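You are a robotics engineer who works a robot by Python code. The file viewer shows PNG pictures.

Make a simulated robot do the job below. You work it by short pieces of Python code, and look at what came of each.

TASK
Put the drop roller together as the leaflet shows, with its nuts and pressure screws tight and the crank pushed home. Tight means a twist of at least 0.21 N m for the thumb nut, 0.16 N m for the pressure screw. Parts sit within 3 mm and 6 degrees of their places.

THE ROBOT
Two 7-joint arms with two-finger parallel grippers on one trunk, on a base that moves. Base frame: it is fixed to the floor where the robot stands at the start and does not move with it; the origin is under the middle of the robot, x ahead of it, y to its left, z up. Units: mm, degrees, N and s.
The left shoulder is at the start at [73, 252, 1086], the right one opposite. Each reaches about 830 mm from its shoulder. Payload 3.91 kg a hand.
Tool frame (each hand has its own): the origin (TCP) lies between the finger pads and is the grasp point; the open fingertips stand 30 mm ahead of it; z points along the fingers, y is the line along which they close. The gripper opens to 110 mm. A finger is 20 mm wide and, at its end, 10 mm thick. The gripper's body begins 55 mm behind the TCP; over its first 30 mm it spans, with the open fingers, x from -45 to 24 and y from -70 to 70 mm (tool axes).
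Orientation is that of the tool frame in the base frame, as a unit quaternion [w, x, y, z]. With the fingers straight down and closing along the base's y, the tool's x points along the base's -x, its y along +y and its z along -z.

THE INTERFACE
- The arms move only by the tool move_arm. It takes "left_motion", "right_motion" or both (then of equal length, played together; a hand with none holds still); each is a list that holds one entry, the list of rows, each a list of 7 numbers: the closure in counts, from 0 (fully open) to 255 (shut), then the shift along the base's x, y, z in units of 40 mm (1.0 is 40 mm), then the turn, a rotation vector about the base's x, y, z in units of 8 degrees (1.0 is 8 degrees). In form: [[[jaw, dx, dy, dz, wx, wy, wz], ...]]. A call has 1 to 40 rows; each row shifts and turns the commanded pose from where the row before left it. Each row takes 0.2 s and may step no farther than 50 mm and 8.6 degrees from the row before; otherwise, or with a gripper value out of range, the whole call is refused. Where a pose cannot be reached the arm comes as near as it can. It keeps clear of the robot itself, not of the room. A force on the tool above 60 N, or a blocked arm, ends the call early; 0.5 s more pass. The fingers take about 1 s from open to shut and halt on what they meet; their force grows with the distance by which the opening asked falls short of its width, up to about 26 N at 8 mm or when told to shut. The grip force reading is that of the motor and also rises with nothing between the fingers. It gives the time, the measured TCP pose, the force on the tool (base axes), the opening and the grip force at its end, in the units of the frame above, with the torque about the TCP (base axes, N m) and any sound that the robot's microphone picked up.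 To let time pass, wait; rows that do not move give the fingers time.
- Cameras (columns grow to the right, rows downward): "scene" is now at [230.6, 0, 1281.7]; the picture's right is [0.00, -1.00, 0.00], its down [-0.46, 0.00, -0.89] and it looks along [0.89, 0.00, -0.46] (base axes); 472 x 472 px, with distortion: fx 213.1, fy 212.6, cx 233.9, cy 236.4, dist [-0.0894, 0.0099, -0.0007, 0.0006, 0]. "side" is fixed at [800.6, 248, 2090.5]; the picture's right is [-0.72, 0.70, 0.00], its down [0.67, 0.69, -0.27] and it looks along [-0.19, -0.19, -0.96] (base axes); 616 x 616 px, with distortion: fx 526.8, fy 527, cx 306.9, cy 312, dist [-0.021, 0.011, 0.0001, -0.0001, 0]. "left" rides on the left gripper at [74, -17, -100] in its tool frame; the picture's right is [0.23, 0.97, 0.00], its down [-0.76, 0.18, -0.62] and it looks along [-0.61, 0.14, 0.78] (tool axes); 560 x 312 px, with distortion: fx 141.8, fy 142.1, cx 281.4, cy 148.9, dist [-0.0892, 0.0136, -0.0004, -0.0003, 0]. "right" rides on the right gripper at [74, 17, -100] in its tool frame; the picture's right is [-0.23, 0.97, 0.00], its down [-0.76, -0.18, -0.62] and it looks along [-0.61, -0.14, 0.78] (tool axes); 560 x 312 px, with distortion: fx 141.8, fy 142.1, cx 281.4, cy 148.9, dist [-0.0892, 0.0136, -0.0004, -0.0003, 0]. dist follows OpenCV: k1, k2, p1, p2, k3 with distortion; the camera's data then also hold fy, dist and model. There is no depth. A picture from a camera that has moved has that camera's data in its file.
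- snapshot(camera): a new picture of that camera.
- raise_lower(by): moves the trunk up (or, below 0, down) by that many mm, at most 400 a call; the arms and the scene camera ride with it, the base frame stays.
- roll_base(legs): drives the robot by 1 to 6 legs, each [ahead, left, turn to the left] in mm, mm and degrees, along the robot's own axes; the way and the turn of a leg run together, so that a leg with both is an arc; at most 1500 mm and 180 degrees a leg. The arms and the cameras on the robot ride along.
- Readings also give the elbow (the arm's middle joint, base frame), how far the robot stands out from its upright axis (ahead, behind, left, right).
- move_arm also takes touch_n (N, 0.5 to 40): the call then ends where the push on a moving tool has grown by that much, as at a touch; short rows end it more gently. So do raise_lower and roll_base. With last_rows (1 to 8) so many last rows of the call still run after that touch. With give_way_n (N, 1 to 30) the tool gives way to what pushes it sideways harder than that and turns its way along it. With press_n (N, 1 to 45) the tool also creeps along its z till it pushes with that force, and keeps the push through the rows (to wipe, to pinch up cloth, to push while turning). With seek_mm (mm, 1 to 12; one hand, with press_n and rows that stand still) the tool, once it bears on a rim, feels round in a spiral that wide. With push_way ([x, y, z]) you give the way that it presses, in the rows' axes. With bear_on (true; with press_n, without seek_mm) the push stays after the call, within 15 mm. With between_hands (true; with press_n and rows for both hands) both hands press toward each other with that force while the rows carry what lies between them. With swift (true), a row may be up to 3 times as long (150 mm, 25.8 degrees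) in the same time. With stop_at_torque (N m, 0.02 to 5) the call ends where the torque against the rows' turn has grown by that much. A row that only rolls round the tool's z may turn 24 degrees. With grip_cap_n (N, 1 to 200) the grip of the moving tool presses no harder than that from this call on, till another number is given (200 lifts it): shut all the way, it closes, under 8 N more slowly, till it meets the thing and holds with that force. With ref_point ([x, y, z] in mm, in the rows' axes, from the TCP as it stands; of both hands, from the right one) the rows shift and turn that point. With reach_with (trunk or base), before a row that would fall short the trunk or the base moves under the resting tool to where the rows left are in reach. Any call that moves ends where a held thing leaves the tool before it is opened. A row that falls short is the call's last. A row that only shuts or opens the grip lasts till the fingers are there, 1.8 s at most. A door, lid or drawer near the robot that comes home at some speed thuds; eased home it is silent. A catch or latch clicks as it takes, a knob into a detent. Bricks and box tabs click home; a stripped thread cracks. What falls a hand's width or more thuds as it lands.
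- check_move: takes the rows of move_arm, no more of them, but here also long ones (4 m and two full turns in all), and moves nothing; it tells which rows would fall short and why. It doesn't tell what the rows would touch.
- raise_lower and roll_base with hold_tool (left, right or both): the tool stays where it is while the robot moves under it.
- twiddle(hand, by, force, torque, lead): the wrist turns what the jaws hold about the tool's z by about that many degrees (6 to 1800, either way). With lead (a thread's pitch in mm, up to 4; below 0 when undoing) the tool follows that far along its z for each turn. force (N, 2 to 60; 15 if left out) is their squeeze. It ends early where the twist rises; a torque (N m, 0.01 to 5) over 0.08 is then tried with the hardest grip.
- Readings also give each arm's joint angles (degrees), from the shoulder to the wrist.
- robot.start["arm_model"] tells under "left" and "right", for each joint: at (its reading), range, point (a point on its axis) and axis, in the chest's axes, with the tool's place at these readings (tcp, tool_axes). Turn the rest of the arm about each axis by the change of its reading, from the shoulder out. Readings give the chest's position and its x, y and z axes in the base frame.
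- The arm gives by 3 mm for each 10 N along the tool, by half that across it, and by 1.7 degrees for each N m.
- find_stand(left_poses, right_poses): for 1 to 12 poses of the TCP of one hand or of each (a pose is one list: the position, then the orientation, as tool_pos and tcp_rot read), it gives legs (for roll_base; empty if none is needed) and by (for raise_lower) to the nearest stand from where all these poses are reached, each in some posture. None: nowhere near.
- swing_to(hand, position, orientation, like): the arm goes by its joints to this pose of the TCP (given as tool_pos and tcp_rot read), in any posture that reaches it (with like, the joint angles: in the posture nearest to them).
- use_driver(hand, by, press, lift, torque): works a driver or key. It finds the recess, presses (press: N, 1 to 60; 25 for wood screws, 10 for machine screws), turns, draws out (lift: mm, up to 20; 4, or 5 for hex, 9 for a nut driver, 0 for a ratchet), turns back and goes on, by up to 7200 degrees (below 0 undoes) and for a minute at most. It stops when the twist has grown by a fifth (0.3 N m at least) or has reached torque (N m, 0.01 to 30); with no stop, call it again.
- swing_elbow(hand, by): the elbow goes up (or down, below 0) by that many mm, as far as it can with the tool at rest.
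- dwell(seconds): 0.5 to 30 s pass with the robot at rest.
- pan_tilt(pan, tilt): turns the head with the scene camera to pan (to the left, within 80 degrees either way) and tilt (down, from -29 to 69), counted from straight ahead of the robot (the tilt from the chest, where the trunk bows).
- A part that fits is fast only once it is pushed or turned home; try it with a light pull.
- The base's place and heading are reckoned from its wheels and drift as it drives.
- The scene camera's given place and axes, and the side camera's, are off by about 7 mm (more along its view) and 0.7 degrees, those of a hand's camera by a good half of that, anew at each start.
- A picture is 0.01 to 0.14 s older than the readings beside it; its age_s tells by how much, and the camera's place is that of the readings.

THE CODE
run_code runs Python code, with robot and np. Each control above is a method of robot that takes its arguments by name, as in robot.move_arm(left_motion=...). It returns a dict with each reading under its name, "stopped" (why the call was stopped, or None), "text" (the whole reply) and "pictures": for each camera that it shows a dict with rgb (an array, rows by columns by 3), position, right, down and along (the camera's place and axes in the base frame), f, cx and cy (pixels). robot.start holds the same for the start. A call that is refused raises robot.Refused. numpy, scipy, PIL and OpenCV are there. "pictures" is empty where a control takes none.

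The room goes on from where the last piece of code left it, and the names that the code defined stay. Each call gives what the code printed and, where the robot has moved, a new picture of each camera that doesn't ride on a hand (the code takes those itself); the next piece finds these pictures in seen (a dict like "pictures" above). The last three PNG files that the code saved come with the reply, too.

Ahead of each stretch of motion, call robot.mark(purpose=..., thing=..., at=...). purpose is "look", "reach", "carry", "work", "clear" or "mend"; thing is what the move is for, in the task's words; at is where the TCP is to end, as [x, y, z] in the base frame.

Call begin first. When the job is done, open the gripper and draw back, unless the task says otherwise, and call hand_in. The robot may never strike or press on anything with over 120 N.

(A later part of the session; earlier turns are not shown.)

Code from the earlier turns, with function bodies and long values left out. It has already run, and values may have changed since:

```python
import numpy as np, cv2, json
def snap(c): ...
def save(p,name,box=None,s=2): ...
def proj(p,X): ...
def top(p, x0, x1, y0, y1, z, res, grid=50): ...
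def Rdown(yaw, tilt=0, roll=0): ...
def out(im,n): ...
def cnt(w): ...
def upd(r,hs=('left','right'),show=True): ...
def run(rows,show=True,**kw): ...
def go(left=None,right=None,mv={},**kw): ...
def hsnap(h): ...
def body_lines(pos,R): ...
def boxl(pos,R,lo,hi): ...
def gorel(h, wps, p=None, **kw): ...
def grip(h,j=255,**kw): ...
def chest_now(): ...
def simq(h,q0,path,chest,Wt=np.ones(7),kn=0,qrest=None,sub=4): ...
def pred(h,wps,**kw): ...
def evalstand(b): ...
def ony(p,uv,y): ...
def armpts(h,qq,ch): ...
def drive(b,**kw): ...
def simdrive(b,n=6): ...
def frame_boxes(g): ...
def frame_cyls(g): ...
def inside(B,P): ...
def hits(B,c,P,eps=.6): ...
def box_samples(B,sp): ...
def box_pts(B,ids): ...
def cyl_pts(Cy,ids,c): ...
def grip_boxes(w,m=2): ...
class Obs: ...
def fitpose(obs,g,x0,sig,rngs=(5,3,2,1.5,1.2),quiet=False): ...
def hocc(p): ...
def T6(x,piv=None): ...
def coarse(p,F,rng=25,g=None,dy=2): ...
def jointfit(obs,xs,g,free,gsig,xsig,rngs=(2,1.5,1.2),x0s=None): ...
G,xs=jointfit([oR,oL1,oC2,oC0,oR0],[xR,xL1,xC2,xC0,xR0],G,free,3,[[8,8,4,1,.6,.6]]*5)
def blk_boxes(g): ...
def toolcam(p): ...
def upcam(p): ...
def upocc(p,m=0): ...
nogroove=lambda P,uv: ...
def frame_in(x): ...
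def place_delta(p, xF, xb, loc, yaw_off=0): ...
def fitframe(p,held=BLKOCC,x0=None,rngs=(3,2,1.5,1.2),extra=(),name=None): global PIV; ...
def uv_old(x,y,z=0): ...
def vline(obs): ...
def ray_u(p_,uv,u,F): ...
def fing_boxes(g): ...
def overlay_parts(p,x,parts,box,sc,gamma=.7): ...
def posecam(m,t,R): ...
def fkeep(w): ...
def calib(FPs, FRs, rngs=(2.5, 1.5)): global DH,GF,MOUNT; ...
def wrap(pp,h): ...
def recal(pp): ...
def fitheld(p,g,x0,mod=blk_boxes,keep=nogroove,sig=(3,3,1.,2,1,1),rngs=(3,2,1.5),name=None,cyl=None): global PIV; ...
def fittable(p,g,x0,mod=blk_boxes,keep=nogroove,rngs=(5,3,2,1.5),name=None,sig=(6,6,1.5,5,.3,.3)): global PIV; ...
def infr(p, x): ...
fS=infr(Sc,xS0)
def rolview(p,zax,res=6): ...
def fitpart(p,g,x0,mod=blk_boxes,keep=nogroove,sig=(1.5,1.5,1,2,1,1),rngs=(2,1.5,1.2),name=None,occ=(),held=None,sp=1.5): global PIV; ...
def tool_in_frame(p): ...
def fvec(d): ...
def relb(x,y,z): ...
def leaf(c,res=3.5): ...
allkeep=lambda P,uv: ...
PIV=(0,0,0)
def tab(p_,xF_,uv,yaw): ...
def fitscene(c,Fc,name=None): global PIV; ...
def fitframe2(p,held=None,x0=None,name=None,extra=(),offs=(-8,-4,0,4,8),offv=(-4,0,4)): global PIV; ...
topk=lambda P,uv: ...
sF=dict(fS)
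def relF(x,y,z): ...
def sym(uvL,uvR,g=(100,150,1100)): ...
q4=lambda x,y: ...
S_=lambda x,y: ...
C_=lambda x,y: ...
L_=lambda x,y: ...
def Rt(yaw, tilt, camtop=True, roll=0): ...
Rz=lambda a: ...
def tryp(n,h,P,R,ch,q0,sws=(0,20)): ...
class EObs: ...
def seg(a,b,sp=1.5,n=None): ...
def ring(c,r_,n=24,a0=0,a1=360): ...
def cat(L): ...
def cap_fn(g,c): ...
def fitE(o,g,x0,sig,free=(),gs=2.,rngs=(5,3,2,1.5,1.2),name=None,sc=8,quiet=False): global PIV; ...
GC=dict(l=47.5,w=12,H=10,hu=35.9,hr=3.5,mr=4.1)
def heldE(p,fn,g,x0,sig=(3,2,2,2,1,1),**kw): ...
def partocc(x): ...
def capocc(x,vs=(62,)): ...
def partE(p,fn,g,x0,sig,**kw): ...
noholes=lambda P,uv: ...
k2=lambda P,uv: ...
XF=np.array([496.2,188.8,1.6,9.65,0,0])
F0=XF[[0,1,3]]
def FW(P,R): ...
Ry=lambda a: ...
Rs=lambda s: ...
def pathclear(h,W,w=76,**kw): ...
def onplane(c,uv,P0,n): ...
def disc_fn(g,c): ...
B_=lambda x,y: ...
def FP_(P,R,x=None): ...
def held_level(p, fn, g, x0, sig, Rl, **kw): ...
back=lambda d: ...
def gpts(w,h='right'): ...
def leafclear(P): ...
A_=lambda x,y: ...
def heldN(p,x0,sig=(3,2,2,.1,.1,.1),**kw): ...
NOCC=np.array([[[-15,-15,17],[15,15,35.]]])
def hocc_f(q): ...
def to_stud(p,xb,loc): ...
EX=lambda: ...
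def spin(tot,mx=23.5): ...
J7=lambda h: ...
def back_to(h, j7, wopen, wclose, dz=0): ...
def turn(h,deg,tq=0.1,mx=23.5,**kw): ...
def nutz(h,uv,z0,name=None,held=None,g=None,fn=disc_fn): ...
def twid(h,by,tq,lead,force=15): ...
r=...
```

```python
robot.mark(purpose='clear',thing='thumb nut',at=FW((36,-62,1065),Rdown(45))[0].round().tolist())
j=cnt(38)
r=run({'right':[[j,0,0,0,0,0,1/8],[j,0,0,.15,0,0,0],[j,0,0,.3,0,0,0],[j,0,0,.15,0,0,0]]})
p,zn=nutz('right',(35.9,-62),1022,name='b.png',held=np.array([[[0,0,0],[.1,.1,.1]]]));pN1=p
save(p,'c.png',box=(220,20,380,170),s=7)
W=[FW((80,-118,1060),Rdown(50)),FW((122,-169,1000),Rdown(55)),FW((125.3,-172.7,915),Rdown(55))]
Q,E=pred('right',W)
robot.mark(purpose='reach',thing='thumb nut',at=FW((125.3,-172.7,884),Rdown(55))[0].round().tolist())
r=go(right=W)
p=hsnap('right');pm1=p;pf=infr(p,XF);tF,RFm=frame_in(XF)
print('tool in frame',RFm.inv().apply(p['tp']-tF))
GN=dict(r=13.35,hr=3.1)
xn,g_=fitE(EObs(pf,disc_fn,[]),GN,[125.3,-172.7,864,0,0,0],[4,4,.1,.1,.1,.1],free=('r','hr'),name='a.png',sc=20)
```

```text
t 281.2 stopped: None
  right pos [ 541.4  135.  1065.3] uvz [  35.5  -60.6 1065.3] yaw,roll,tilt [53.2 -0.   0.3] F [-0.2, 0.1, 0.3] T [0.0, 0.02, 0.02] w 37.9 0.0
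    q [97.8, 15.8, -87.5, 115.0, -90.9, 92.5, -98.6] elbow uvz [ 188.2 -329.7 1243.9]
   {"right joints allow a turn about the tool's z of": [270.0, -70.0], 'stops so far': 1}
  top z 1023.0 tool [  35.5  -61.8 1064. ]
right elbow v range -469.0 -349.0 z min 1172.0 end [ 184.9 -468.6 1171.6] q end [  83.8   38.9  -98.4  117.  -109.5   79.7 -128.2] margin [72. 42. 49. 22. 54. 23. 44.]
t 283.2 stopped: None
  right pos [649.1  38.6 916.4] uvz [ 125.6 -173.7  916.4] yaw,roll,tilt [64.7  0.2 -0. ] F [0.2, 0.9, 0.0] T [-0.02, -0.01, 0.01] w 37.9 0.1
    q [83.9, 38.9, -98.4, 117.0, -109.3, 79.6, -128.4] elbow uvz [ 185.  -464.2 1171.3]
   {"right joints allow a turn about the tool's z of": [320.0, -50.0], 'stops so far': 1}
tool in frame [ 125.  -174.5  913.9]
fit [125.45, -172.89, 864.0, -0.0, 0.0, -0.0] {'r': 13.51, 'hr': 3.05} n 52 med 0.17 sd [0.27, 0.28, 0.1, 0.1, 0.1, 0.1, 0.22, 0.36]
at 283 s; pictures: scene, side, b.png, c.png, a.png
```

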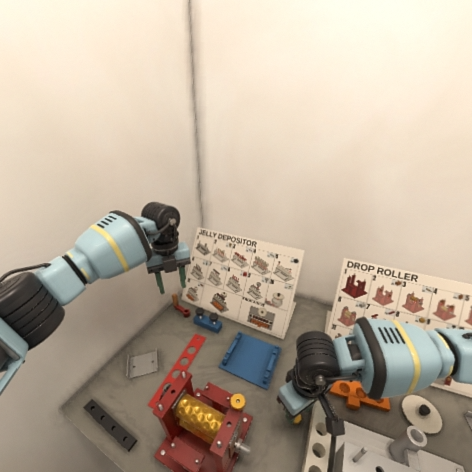

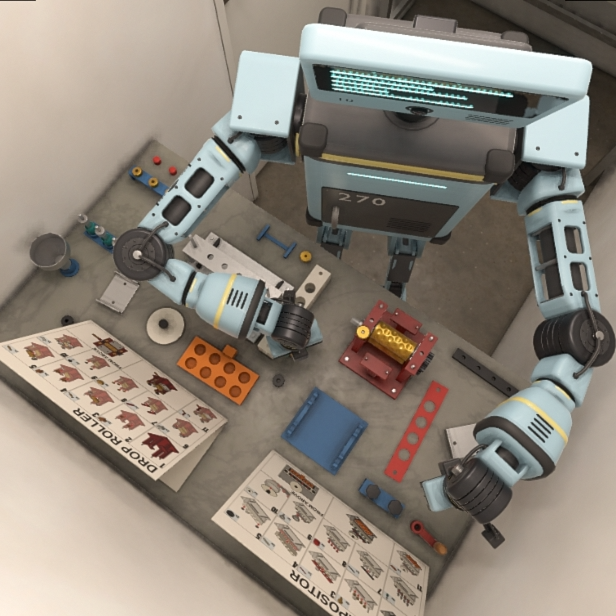

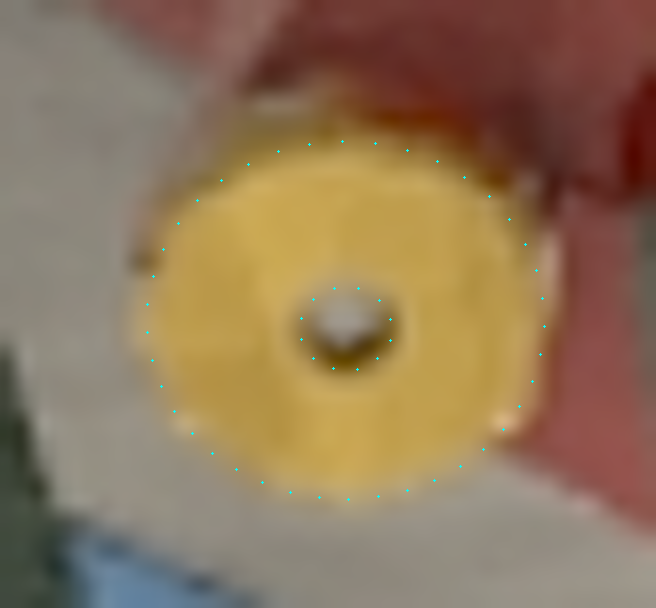

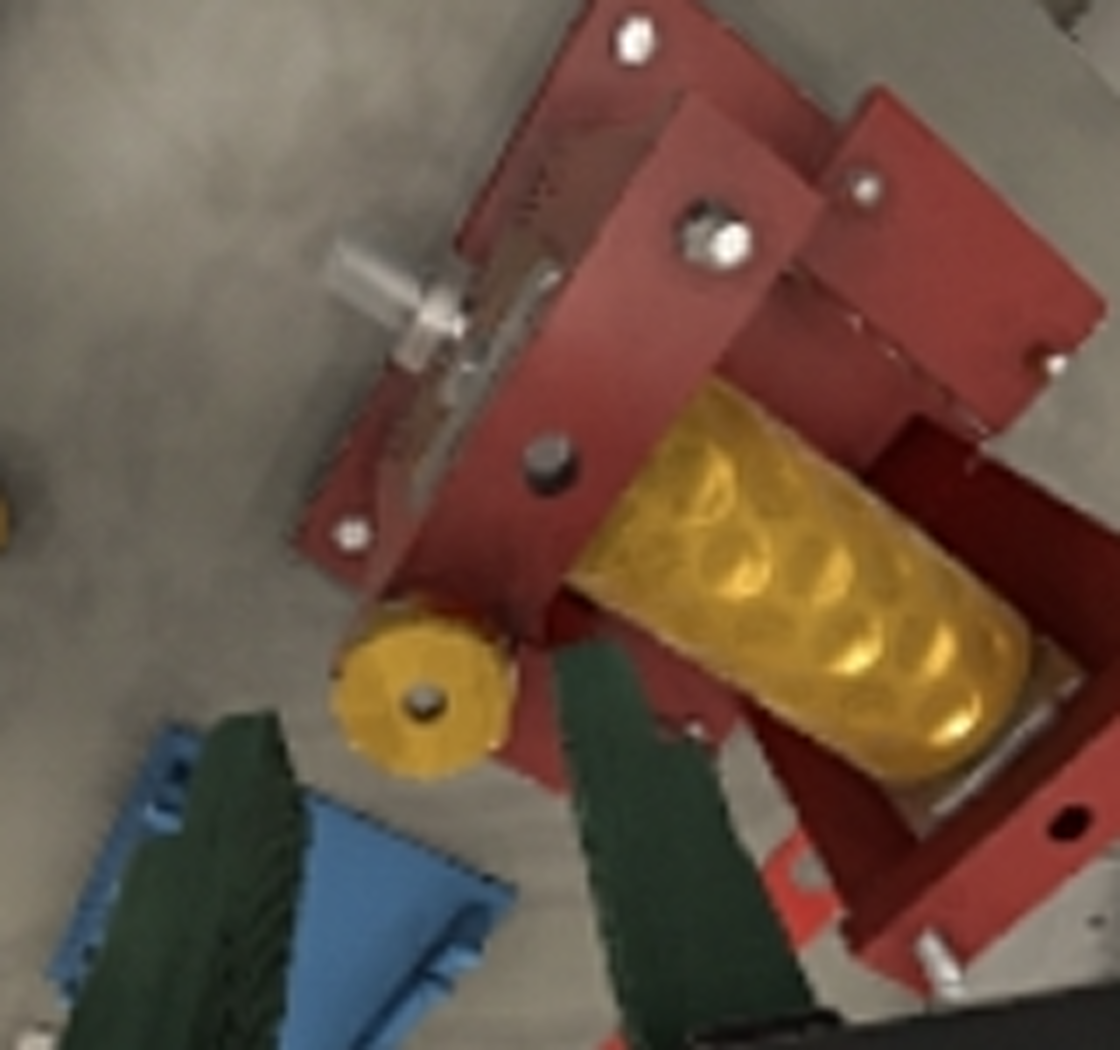

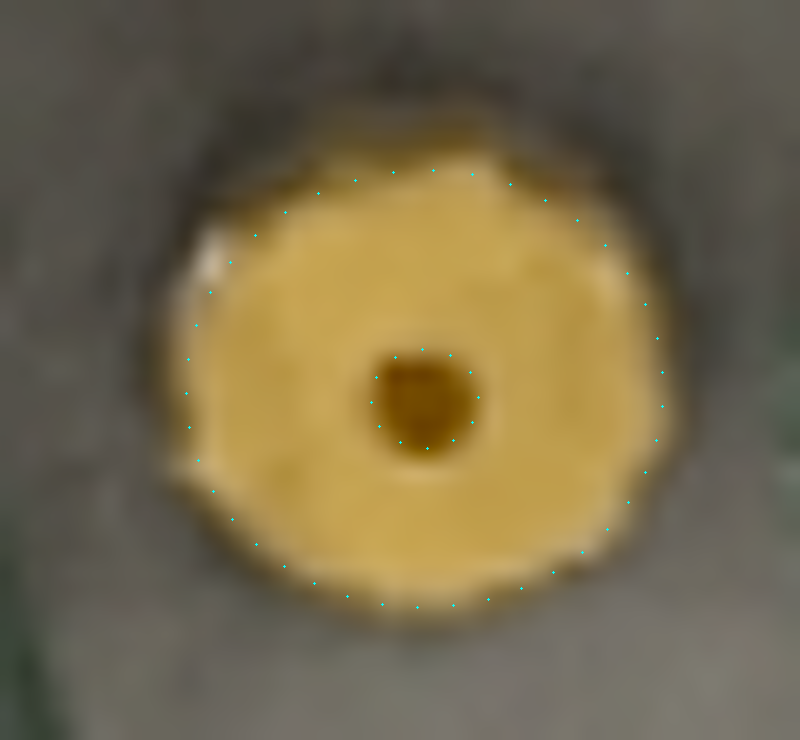

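```python
xu=Rz(55).apply([1,0,0])
r=gorel('right',[FP_(np.array([125.45,-172.9,883.6])-0.3*xu,Rdown(55))+(cnt(36),)],p,step=12)
r=grip('right')
p=hsnap('right');pm2=p
xn,_=heldN(p,[0,0,-19,0,0,0],sig=(3,2,.1,.1,.1,.1),free=('r','hr'),name='b.png',sc=20)
print('tool in frame',RFm.inv().apply(p['tp']-tF))
```

```text
t 284.5 stopped: None
  right pos [650.4  40.6 886.8] uvz [ 127.2 -172.   886.8] yaw,roll,tilt [64.7  0.1  0.2] F [0.1, 0.0, -0.3] T [0.02, -0.01, 0.0] w 36.3 0.1
    q [81.1, 37.9, -100.0, 114.3, -112.8, 77.0, -128.8] elbow uvz [ 184.8 -465.  1158.8]
   {"right joints allow a turn about the tool's z of": [330.0, -50.0], 'stops so far': 1}
t 285.1 stopped: None
  right pos [650.3  40.7 886.8] uvz [ 127.1 -171.8  886.8] yaw,roll,tilt [64.7  0.1  0.2] F [0.7, 0.5, 0.7] T [-0.03, 0.04, 0.0] w 26.6 25.8
    q [81.1, 37.9, -100.0, 114.3, -112.8, 77.0, -128.8] elbow uvz [ 184.8 -465.  1158.8]
   {'left_mean force': [-0.15, 0.35, 0.09], 'right_mean force': [-0.14, 0.13, 0.19], "right joints allow a turn about the tool's z of": [330.0, -50.0], 'stops so far': 1}
fit [-0.91, 0.31, -19.0, 0.0, -0.0, 0.0] {'r': 12.91, 'hr': 3.1} n 47 med 0.16 sd [0.22, 0.2, 0.1, 0.1, 0.1, 0.1, 0.18, 0.24]
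tool in frame [ 124.5 -172.8  884.4]
at 285 s; pictures: scene, side, b.png
```

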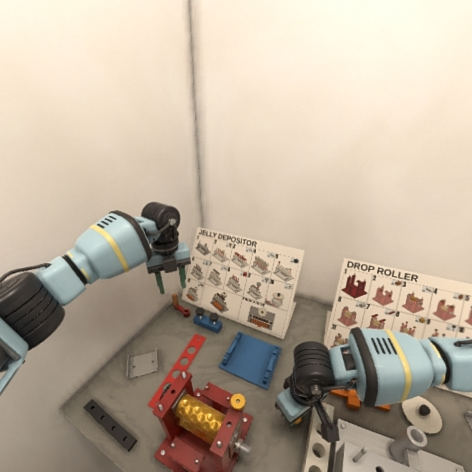

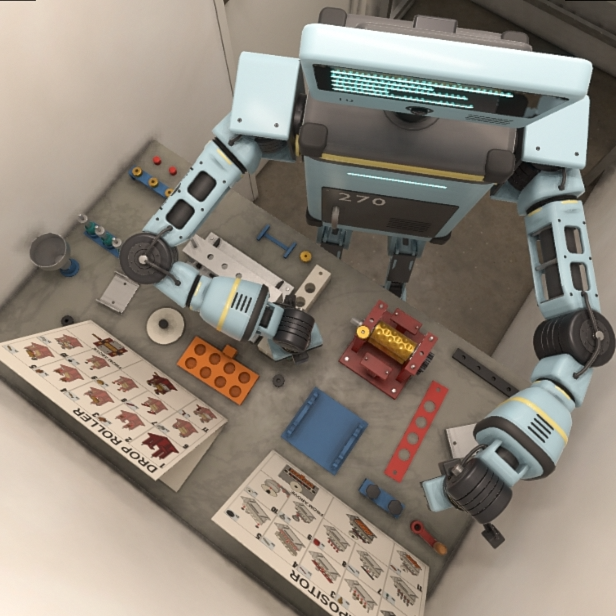

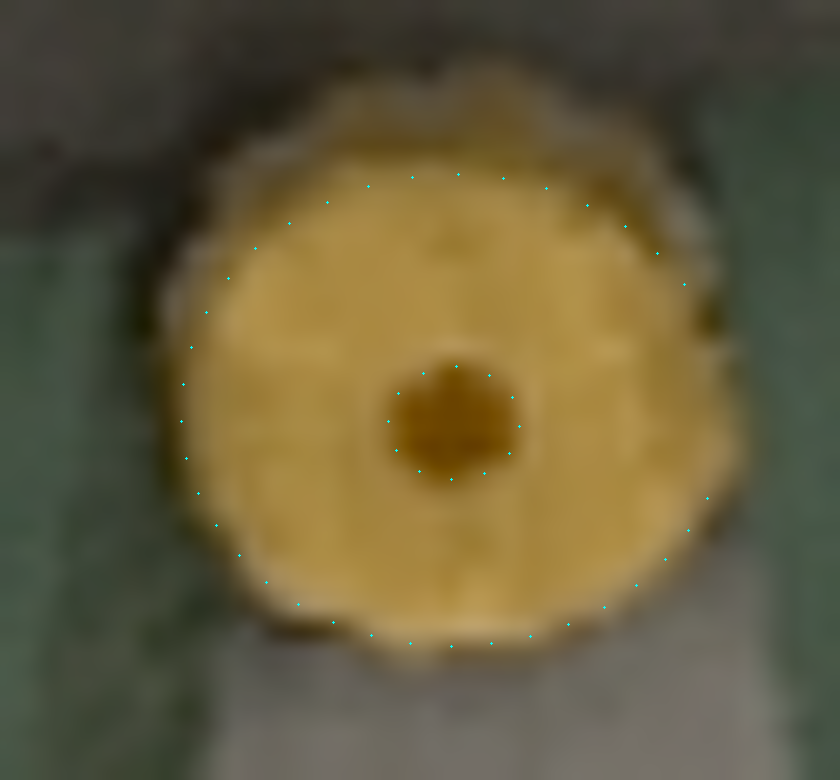

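```python
W=[FW((124,-170,985),Rdown(57)),FW((105,-140,1078),Rdown(64)),FW((-25,48,1078),Rdown(88)),FW((-35.9,62,1062),Rdown(90))]
Q,E=pred('right',W,rnd=30)
robot.mark(purpose='carry',thing='thumb nut',at=FW((-35.9,62,1048),Rdown(90))[0].round().tolist())
r=go(right=W,rnd=30)
p=hsnap('right');x=fitframe2(p,NOCC,extra=EX(),offs=(-2,2),offv=(-2,2),name='a.png');print(tool_in_frame(p))
xn,_=heldN(p,[0,0,-20.5,0,0,0],sig=(3,2,.1,.1,.1,.1),free=('r','hr'))
save(p,'b.png',s=2.5)
```

```text
right elbow v range -469.0 -204.0 z min 1166.0 end [ 121.2 -203.7 1248.2] q end [  99.1   -8.7  -89.    91.5  -90.5   91.1 -143.8] margin [70. 14. 48. 22. 53. 22. 28.]
t 288.2 stopped: None
  right pos [ 450.1  243.6 1064.3] uvz [ -36.3   61.8 1064.3] yaw,roll,tilt [99.5 -0.1  0.1] F [0.0, 0.5, -0.4] T [0.01, -0.06, -0.02] w 26.6 25.7
    q [98.8, -8.8, -88.7, 91.7, -91.0, 91.5, -143.4] elbow uvz [ 122.5 -201.6 1246.1]
   {"right joints allow a turn about the tool's z of": [320.0, -20.0], 'stops so far': 1}
[(215.0, [494.8, 189.3]), (211.0, [494.7, 188.1]), (205.0, [495.2, 188.5]), (201.0, [494.4, 189.4])]
fit [494.46, 189.38, 1.49, 9.07, 0.01, -0.35] n 279 med px 0.27 sd [0.32, 0.3, 0.57, 0.14, 0.23, 0.25]
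(array([ -36.6,   58. , 1063.2]), array([90.4, -0.5, -0. ]))
fit [-0.51, 0.47, -20.5, -0.0, -0.0, -0.0] {'r': 13.41, 'hr': 2.56} n 46 med 0.16 sd [0.23, 0.29, 0.1, 0.1, 0.1, 0.1, 0.19, 0.47]
at 288 s; pictures: scene, side, a.png, b.png
```

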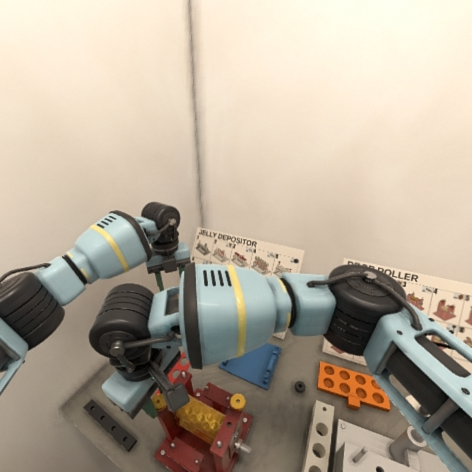

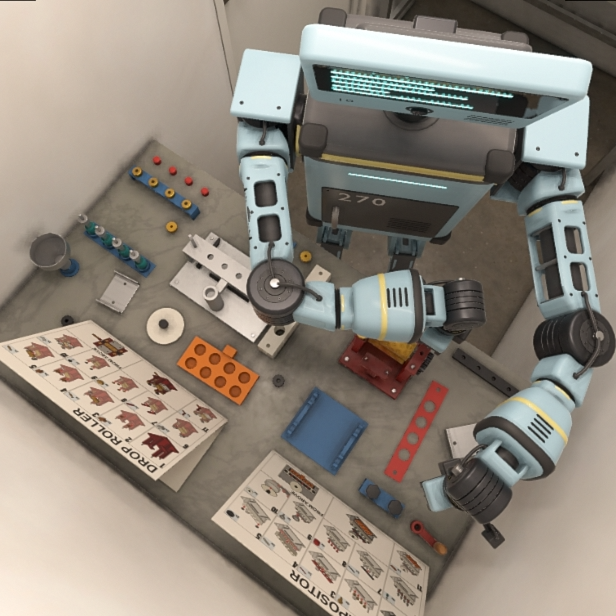

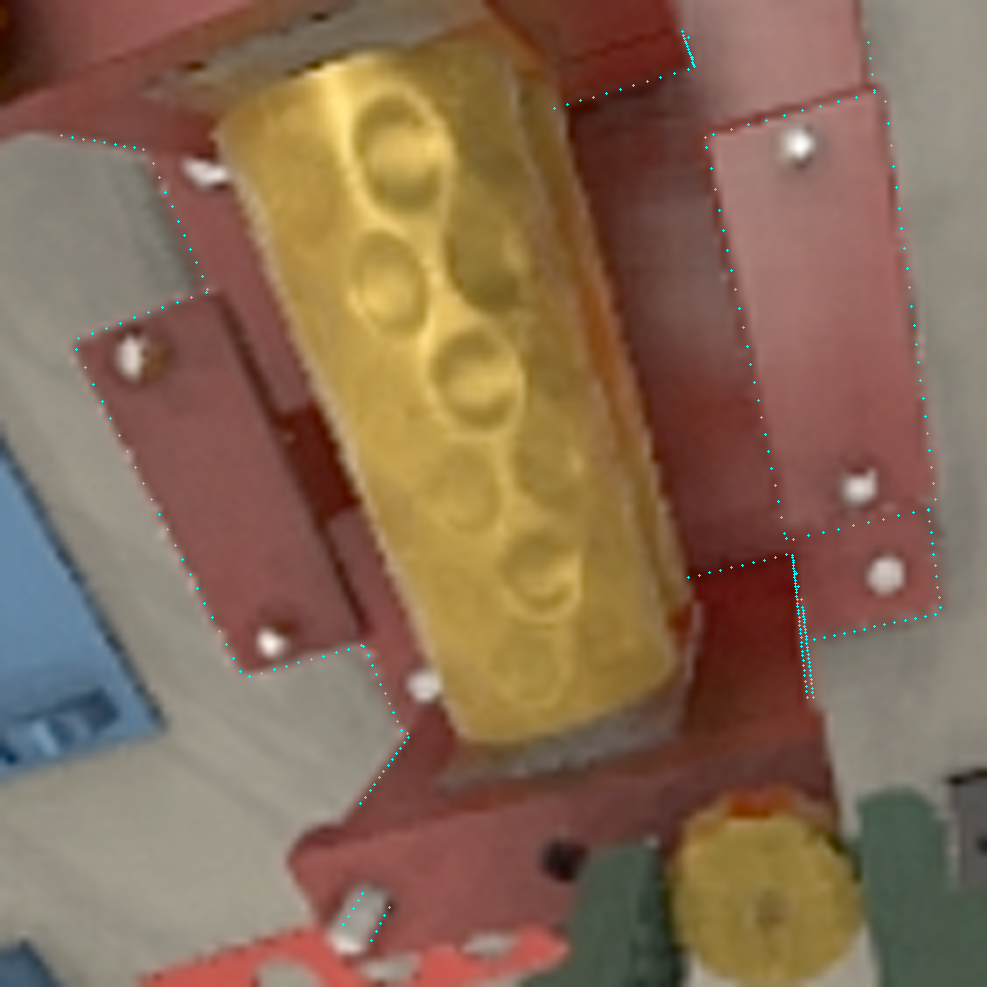

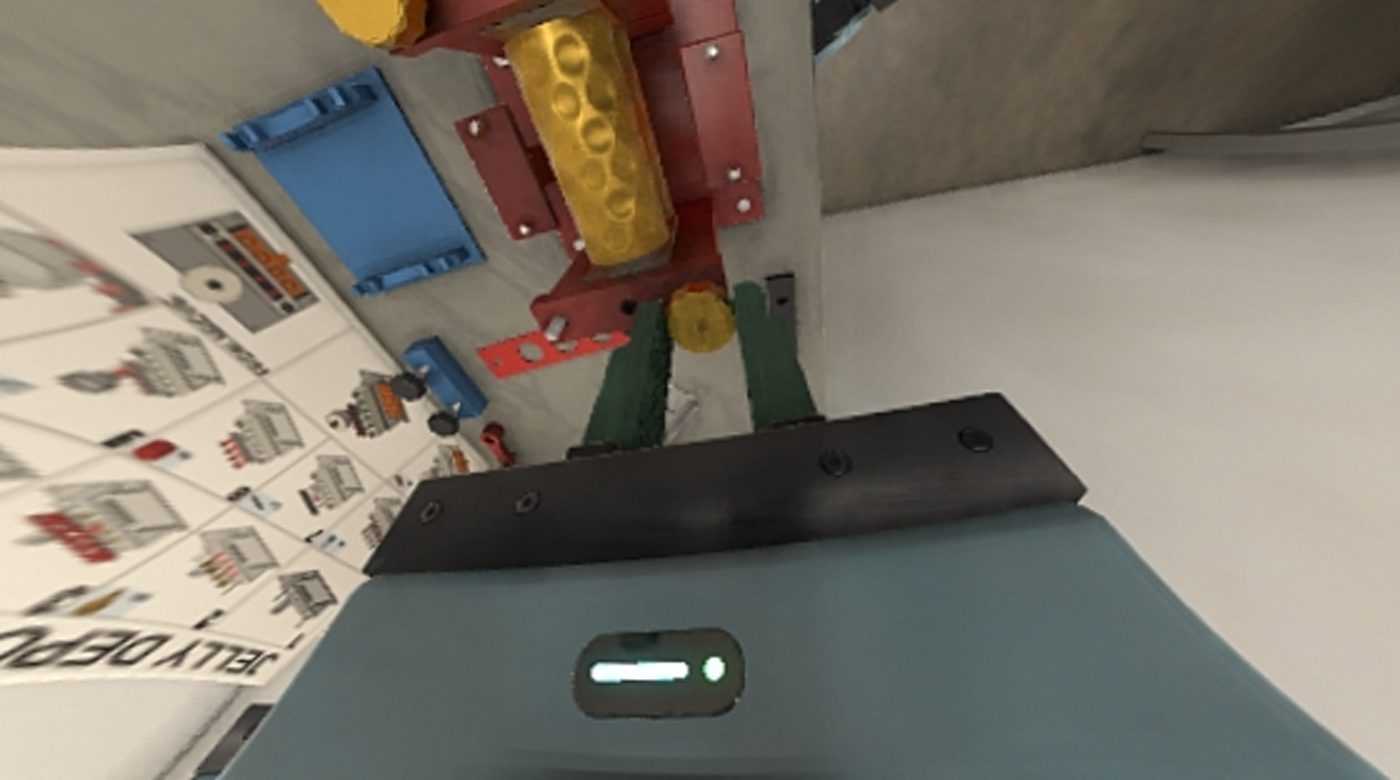

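```python
CAPS=[(-0.2,62.4),(-0.5,-61.9)];ZC=1007.1
def caps_fn(g,c):
    L=[]
    for cu_,cv_ in CAPS:
        o=np.array([cu_,cv_,ZC]);P,T=cap_fn(GC,c-o);k=noholes(P,None);L.append((P[k]+o,T[k]))
    return cat(L)
NUTS=[(35.9,-62)];SCREWS=[]
def nutocc(x):
    t,R=frame_in(x);B=[((a-14.5,b-14.5,1008),(a+14.5,b+14.5,1024)) for a,b in NUTS]+[((-17,b-17,1008),(17,b+17,1045)) for b in SCREWS]
    return [(t,R,np.array(B,float))]
def fitframe3(p,held=None,x0=None,name=None,extra=(),offs=(-3,0,3),offv=(-3,0,3),tilt=.25,quiet=False):
    global PIV;PIV=(0,0,980)
    x0=np.array(XF if x0 is None else x0,float);oc=hocc(p)+([(p['tp'],p['tR'],held)] if held is not None else [])+list(extra)+nutocc(XF)
    O=[Obs(p,frame_boxes,frame_cyls,oc+EX()),EObs(p,caps_fn,oc,wt=.8)];best=[];sg=[5,5,3,1,tilt,tilt]
    for du in offs:
        for dv in offv:
            xx=x0.copy();xx[:3]+=Rz(x0[3]).apply([du,dv,0])
            x=fitpose(O,G,xx,sg,rngs=(3,2,1.2),quiet=True)
            best.append((float(sum((np.abs(o.res(G,*T6(x)))<1.5).sum() for o in O)),x))
    best.sort(key=lambda a:-a[0]);xx=best[0][1].copy();xx[4:]=0
    x=fitpose(O,G,xx,sg,rngs=(2,1.5,1.2),quiet=quiet);p['xF']=x
    if name:
        uv=np.vstack([proj(p,T6(x)[0]+T6(x)[1].apply(o.pts(G,T6(x)[1].inv().apply(p['position']-T6(x)[0]))))[o.vis] for o in O])
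        box=np.r_[np.maximum(uv.min(0)-8,0),np.minimum(uv.max(0)+8,[560,312])].astype(int);sc=int(min(1300/(box[2]-box[0]),1100/(box[3]-box[1])))
        im=O[0].draw(G,*T6(x),box=box,sc=sc);out(O[1].draw(G,*T6(x),box=box,sc=sc,im=im,col=(255,255,0)),name)
    return x
x=fitframe3(p,NOCC,name='a.png');print(tool_in_frame(p))
```

```text
fit [494.76, 188.4, 2.49, 9.52, 0.29, 0.12] n 436 med px 0.19 sd [0.22, 0.14, 0.3, 0.15, 0.17, 0.22]
(array([ -36.7,   60. , 1061.6]), array([89.9, -0. , -0.3]))
at 288 s; pictures: a.png
```

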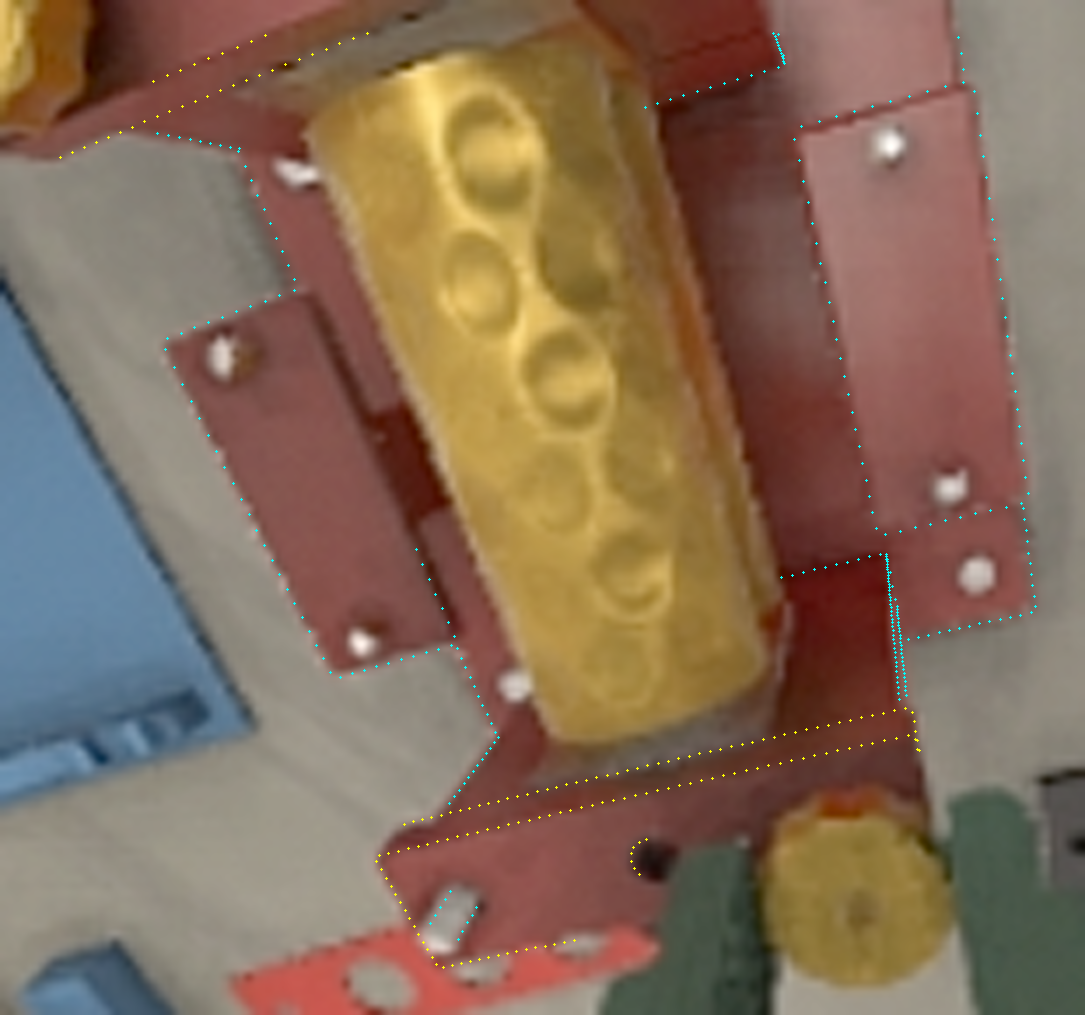

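```python
xnb=np.array([-0.2,0.2,-34.3,0,0,0])
d=to_stud(p,xnb,[-35.9,62,1024.5]);print(d)
rows=[[255,*(d/40),0,0,0]]+[[255,0,0,-1.5/40,0,0,0]]*6+[[255,0,0,-.8/40,0,0,0]]*6
r=run({'right':rows},touch_n=4.5)
p=hsnap('right');x=fitframe3(p,NOCC,x0=x,offs=(0,),offv=(-1,1));print(tool_in_frame(p))
xn,_=heldN(p,[0,0,-20.5,0,0,0],sig=(3,2,.1,.1,.1,.1),free=('r','hr'))
```

```text
[ 0.4  2.3 -2.8]
t 289.7 stopped: stopped in row 5 (right hand): the force on the tool changed by as much as was asked; the commanded pose now lies on the row's line, as far along as the tool got
  right pos [ 448.3  245.4 1060.1] uvz [ -37.7   63.8 1060.1] yaw,roll,tilt [99.5 -0.2 -0. ] F [0.2, -0.3, -0.7] T [-0.02, 0.02, 0.0] w 26.6 26.1
    q [98.4, -9.0, -89.1, 91.1, -91.4, 91.1, -143.7] elbow uvz [ 119.1 -205.  1243.8]
   {"right joints allow a turn about the tool's z of": [320.0, -20.0], 'stops so far': 1, 'stopped in row 5 (right hand)': "the force on the tool changed by as much as was asked; the commanded pose now lies on the row's line, as far along as the tool got"}
fit [495.85, 189.83, 0.97, 9.55, 0.17, 0.22] n 433 med px 0.19 sd [0.21, 0.14, 0.3, 0.13, 0.16, 0.18]
(array([ -36.2,   62.1, 1056.6]), array([89.9,  0.1, -0.2]))
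fit [-0.64, -0.7, -20.5, -0.0, 0.0, 0.0] {'r': 13.57, 'hr': 3.01} n 43 med 0.2 sd [0.27, 0.33, 0.1, 0.1, 0.1, 0.1, 0.23, 0.4]
at 290 s; pictures: scene, side
```

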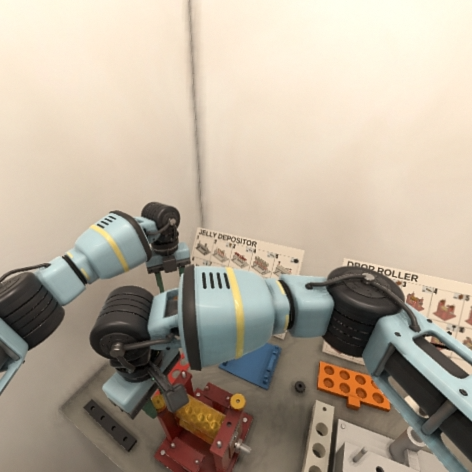

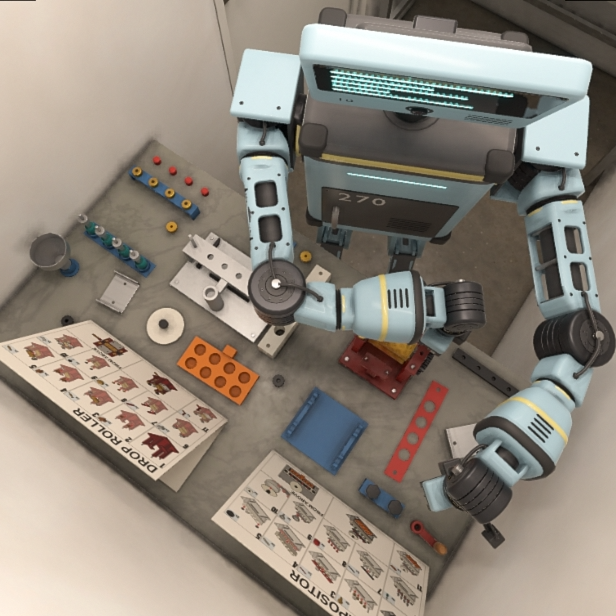

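```python
d=Rz(F0[2]).apply([0.2,1.0,0])/40
r=run({'right':[[255,*d,0,0,0]]+[[255,0,0,-.7/40,0,0,0]]*3+[[255,0,0,0,0,0,0]]*2})
print(r.get('right_mean force'))
p=hsnap('right');x=fitframe3(p,NOCC,x0=x,offs=(0,),offv=(-1,1));print(tool_in_frame(p))
```

```text
t 290.9 stopped: None
  right pos [ 449.2  244.4 1058.2] uvz [ -37.    62.7 1058.2] yaw,roll,tilt [99.4 -0.3 -0.2] F [0.5, -3.9, 1.0] T [-0.11, -0.01, 0.02] w 26.5 26.1
    q [98.4, -9.5, -89.4, 90.5, -91.4, 91.3, -143.9] elbow uvz [ 118.2 -199.4 1244. ]
   {'left_mean force': [-0.49, 0.27, 0.32], 'right_mean force': [0.03, -3.9, 1.28], "right joints allow a turn about the tool's z of": [320.0, -20.0], 'stops so far': 1}
[0.03, -3.9, 1.28]
fit [495.82, 189.12, 1.84, 9.59, 0.34, -0.08] n 405 med px 0.2 sd [0.23, 0.16, 0.31, 0.13, 0.2, 0.19]
(array([ -36.7,   62.5, 1056. ]), array([89.9,  0.2, -0.7]))
at 291 s; pictures: scene, side
```

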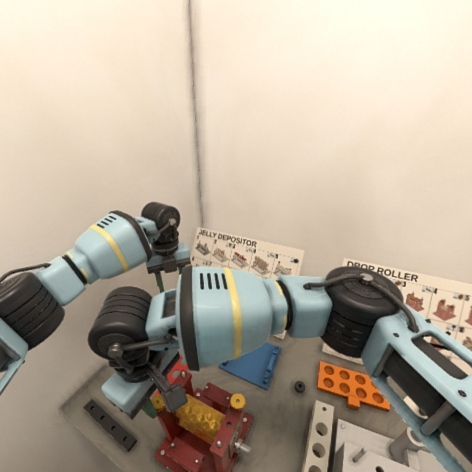

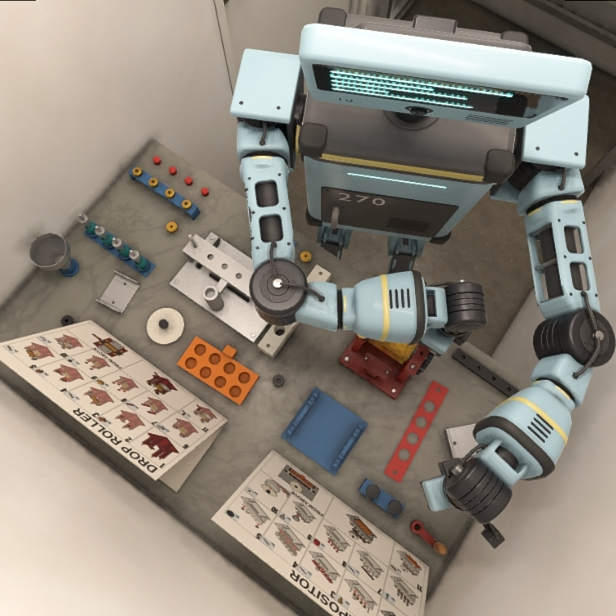

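```python
rows=[[255,0.1/40,-1.3/40,-.5/40,0,0,0]]+[[255,0,0,-1.2/40,0,0,0]]*5+[[255,0,0,-.8/40,0,0,0]]*5
r=run({'right':rows},touch_n=6)
r2=upd(robot.dwell(seconds=0.5),('right',),show=False);print(r2.get('right_mean force'))
p=hsnap('right');x=fitframe3(p,NOCC,x0=x,offs=(0,),offv=(-1,1));print(tool_in_frame(p))
xn,_=heldN(p,[0,0,-20.5,0,0,0],sig=(3,2,.1,.1,.1,.1),free=('r','hr'))
```

```text
t 293.5 stopped: stopped in row 10 (right hand): the force on the tool changed by as much as was asked; the commanded pose now lies on the row's line, as far along as the tool got
  right pos [ 449.1  245.2 1049.7] uvz [ -37.    63.5 1049.7] yaw,roll,tilt [99.5 -0.4 -0.1] F [1.3, -2.1, 0.8] T [-0.07, -0.01, 0.0] w 26.5 26.4
    q [97.8, -9.3, -90.1, 91.0, -92.2, 90.6, -143.6] elbow uvz [ 120.2 -199.3 1239. ]
   {"right joints allow a turn about the tool's z of": [320.0, -20.0], 'stops so far': 1, 'stopped in row 10 (right hand)': "the force on the tool changed by as much as was asked; the commanded pose now lies on the row's line, as far along as the tool got"}
[1.19, -2.54, 0.36]
fit [496.08, 189.37, 1.92, 9.5, 0.44, -0.02] n 353 med px 0.22 sd [0.26, 0.15, 0.31, 0.14, 0.23, 0.15]
(array([ -36.6,   61.5, 1048.3]), array([89.9,  0.1, -0.8]))
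fit [-0.96, -0.7, -20.5, 0.0, 0.0, 0.0] {'r': 13.38, 'hr': 2.99} n 42 med 0.19 sd [0.25, 0.3, 0.1, 0.1, 0.1, 0.1, 0.22, 0.36]
at 294 s; pictures: scene, side
```

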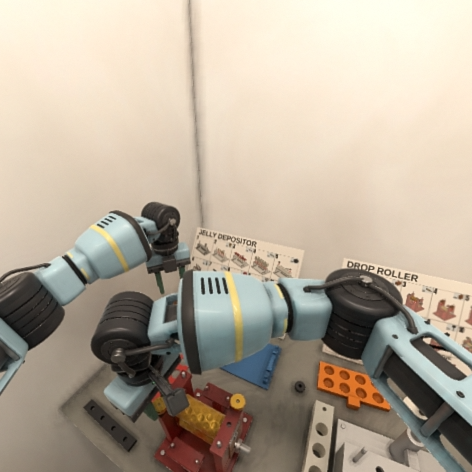

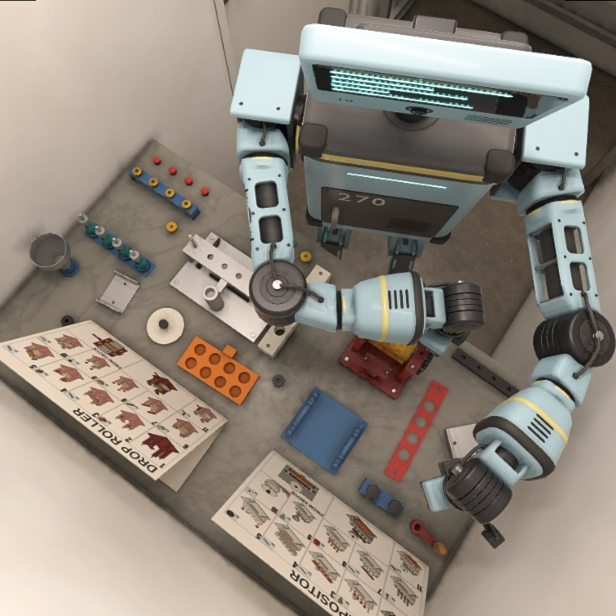

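```python
robot.mark(purpose='work',thing='thumb nut',at=FW((-35.9,62,1042),Rdown(0))[0].round().tolist())
rows=[[255,0.25/40,-0.5/40,0,0.3/8,0,0]]+[[255,0,0,0,0,0,-a/8] for a in spin(288)]
a0=J7('right');r=run({'right':rows},press_n=4,stop_at_torque=0.17);tot=J7('right')-a0;print(tot)
if not r['stopped']:
  for k in range(4):
    r=back_to('right',-148,36,23.3,dz=-1.2 if k else 0)
    if r is None: break
    a0=J7('right');r=turn('right',293,tq=0.13)
    if r is None: break
    tot+=J7('right')-a0
    if r['stopped']: break
print('total',tot)
p=hsnap('right');x=fitframe3(p,NOCC,offs=(-1,1),offv=(-1,1));print(tool_in_frame(p))
xn,_=partE(p,disc_fn,GN,[-35.9,62,1023,0,0,0],[.2,.2,3,.1,.1,.1],rngs=(3,2,1.5),name='a.png',sc=16)
```

```text
t 298.1 stopped: None
  right pos [ 451.4  243.5 1048.9] uvz [ -35.    61.4 1048.9] yaw,roll,tilt [171.9  -0.2   0. ] F [1.2, -1.6, 3.4] T [-0.01, -0.03, 0.0] w 26.4 25.6
    q [93.5, -9.0, -86.5, 91.2, -96.1, 94.4, 143.7] elbow uvz [ 119.4 -202.6 1217.5]
   {"right joints allow a turn about the tool's z of": [30.0, -310.0], 'stops so far': 1}
287.29999999999995
t 306.0 turned 293 j7 145.2 j6 94.1 z 1047.4 F [0.6, -1.7, -0.5] T [-0.02, -0.01, 0.05] w 26.9 10.4 el [ 119. -203. 1216.] None {}
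t 312.9 turned 293 j7 145.2 j6 94.5 z 1047.3 F [0.9, -1.3, 0.9] T [0.03, -0.02, 0.06] w 27.3 11.8 el [ 119. -203. 1218.] None {}
t 320.1 turned 293 j7 145.0 j6 94.0 z 1046.0 F [1.5, -2.5, 0.4] T [0.02, 0.0, 0.02] w 27.2 13.0 el [ 119. -204. 1214.] None {}
t 327.5 turned 290 j7 142.2 j6 94.2 z 1045.5 F [-0.2, 0.7, 1.2] T [-0.03, 0.03, -0.12] w 26.5 10.0 el [ 117. -206. 1212.] stopped in row 14 (right hand): the torque grew by the amount asked; the commanded pose is now the measured one {}
total 1455.4
fit [495.64, 188.77, 3.13, 9.69, 0.11, -0.09] n 532 med px 0.2 sd [0.1, 0.08, 0.17, 0.07, 0.1, 0.15]
(array([ -36.5,   61.7, 1042.2]), array([163.5,  -0.2,  -0.4]))
fit [-34.91, 61.95, 1023.1, -0.0, 0.0, 0.0] {} n 36 med 0.32 sd [0.61, 0.23, 1.0, 0.1, 0.1, 0.1]
at 328 s; pictures: scene, side, a.png
```

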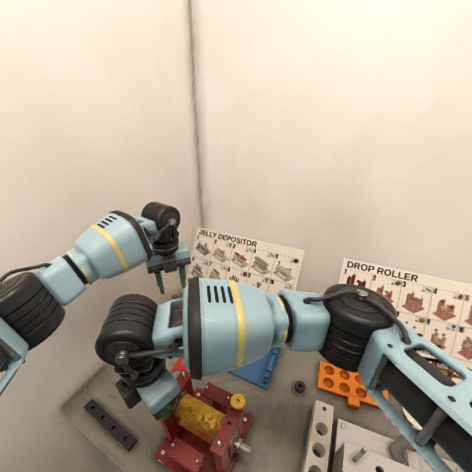

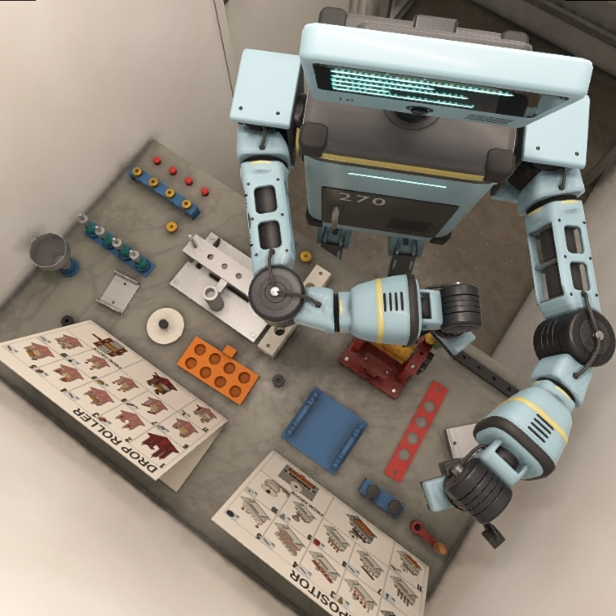

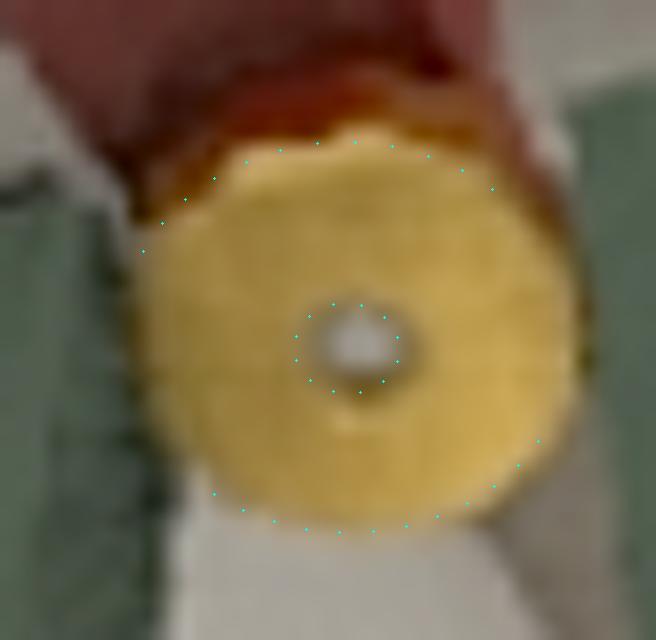

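```python
def tighten(h,goal,first=1.0,step=1.0,nmax=14):
    r=run({h:[[255,0,0,0,0,0,0]]},show=False);print('grip',r[h+'_torque'],r[h+'_gripper_width'],J7(h));tq=r[h+'_torque'][2]
    for k in range(nmax):
        a=float(np.clip((goal+.04-tq)*3.2,.5,step)) if tq>.08 else (first if k==0 else step)
        r=run({h:[[255,0,0,0,0,0,-a/8]]},show=False);tq=r[h+'_torque'][2]
        print(r['time'],round(a,1),r[h+'_torque'],r[h+'_wrist_force'],r[h+'_gripper_width'],J7(h),[(k_,v) for k_,v in r.items() if 'sound' in k_ or 'hear' in k_])
        if tq>=goal or J7(h)>168: break
    return tq
tighten('right',0.30,first=1.2,step=1.2)
```

```text
grip [0.0, 0.0, -0.01] 27.0 141.9
328.5 1.2 [0.01, 0.0, 0.15] [-0.3, 0.5, 0.2] 27.0 142.6 []
328.9 0.6 [-0.03, 0.02, 0.14] [0.2, -0.4, 0.6] 27.0 143.3 []
329.3 0.6 [-0.01, 0.02, 0.17] [0.2, -0.2, 0.5] 27.0 144.1 []
329.8 0.5 [-0.01, 0.0, 0.18] [-0.6, -0.2, -0.1] 27.0 144.5 []
330.3 0.5 [-0.04, 0.01, 0.18] [0.2, -0.4, 0.0] 27.0 144.9 []
330.8 0.5 [0.01, 0.04, 0.18] [-0.1, 0.1, 0.1] 27.0 145.6 []
331.2 0.5 [-0.03, -0.01, 0.15] [0.1, 0.2, 0.4] 27.0 146.0 []
331.7 0.6 [0.0, 0.01, 0.19] [0.5, 0.2, -1.3] 27.0 146.7 []
331.9 0.5 [0.01, -0.02, 0.19] [-0.2, 0.8, -0.4] 27.0 146.8 []
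332.3 0.5 [0.02, 0.04, 0.2] [0.4, 0.1, 0.4] 27.0 147.5 []
332.7 0.5 [-0.01, 0.02, 0.23] [-0.5, -0.1, 0.4] 27.0 148.2 []
333.0 0.5 [-0.02, 0.02, 0.23] [1.3, 0.3, 0.0] 27.0 148.3 []
333.4 0.5 [-0.01, 0.04, 0.28] [-0.4, 0.9, 0.1] 27.0 148.9 []
333.7 0.5 [-0.01, 0.01, 0.28] [1.1, -0.7, 0.6] 27.0 149.5 []
at 334 s; pictures: scene, side
```

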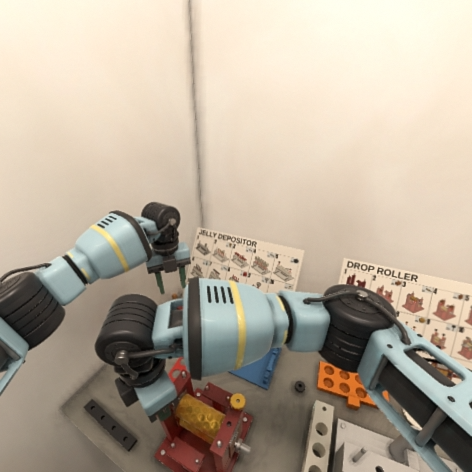

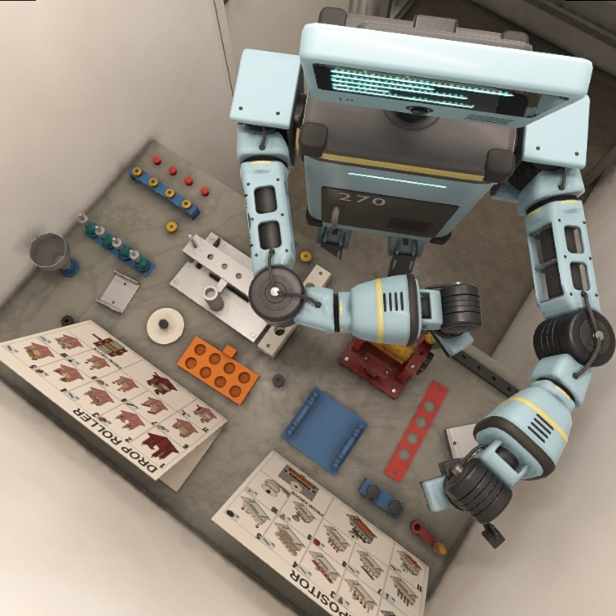

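```python
r=run({'right':[[255,0,0,0,0,0,-3/8],[255,0,0,0,0,0,0]]},show=False);print(r['right_torque'],J7('right'),r['right_gripper_width']);print(r['text'][-250:])
```

```text
[-0.03, 0.02, 0.27] 152.6 27.0
ot x, y, heading: [279.6, -47.5, 35.7]
stands out: [683.0, 280.0, 408.0, 315.0]
chest position: [270.7, -53.6, 1254.6]
chest axes: [[0.8015, 0.5744, -0.1665], [-0.5825, 0.8128, 0.0], [0.1353, 0.097, 0.986]]
head pan, tilt: [0.0, 27.1]
stops so far: 1
at 334 s; pictures: scene, side
```

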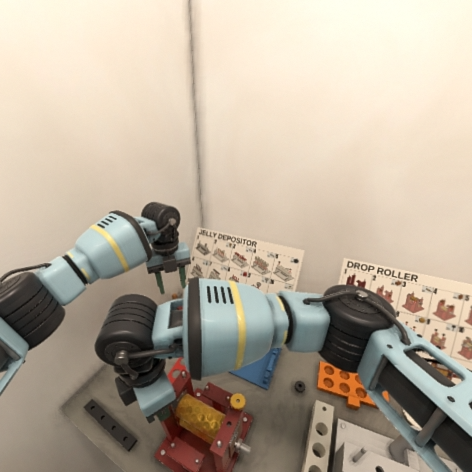

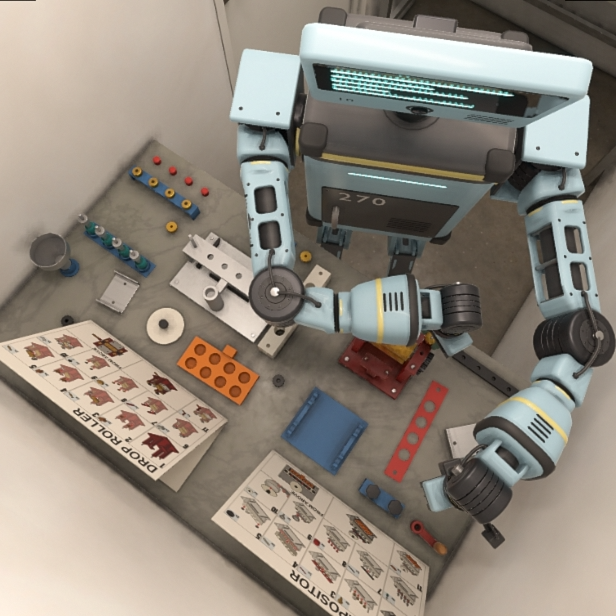

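```python
r=run({'right':[[255,0,0,0,0,0,-3/8],[255,0,0,0,0,0,0]]},show=False);print(r['right_torque'],J7('right'),r['right_gripper_width'])
NUTS.append((-35.9,62))
out(top(fS,-60,200,-780,-480,865,3.5),'a.png')
s=snap('side');sF['rgb']=s['rgb']
y,_=fitE(EObs(sF,disc_fn,[]),GN,[43,-619,864,0,0,0],[5,5,.05,.1,.1,.1],rngs=(3,2,1.5),name='b.png',sc=20)
```

```text
[-0.02, 0.01, 0.33] 155.3 27.0
fit [43.0, -617.15, 864.0, -0.0, -0.0, -0.0] {} n 52 med 0.05 sd [0.6, 0.6, 0.05, 0.1, 0.1, 0.1]
at 335 s; pictures: scene, side, a.png, b.png
```

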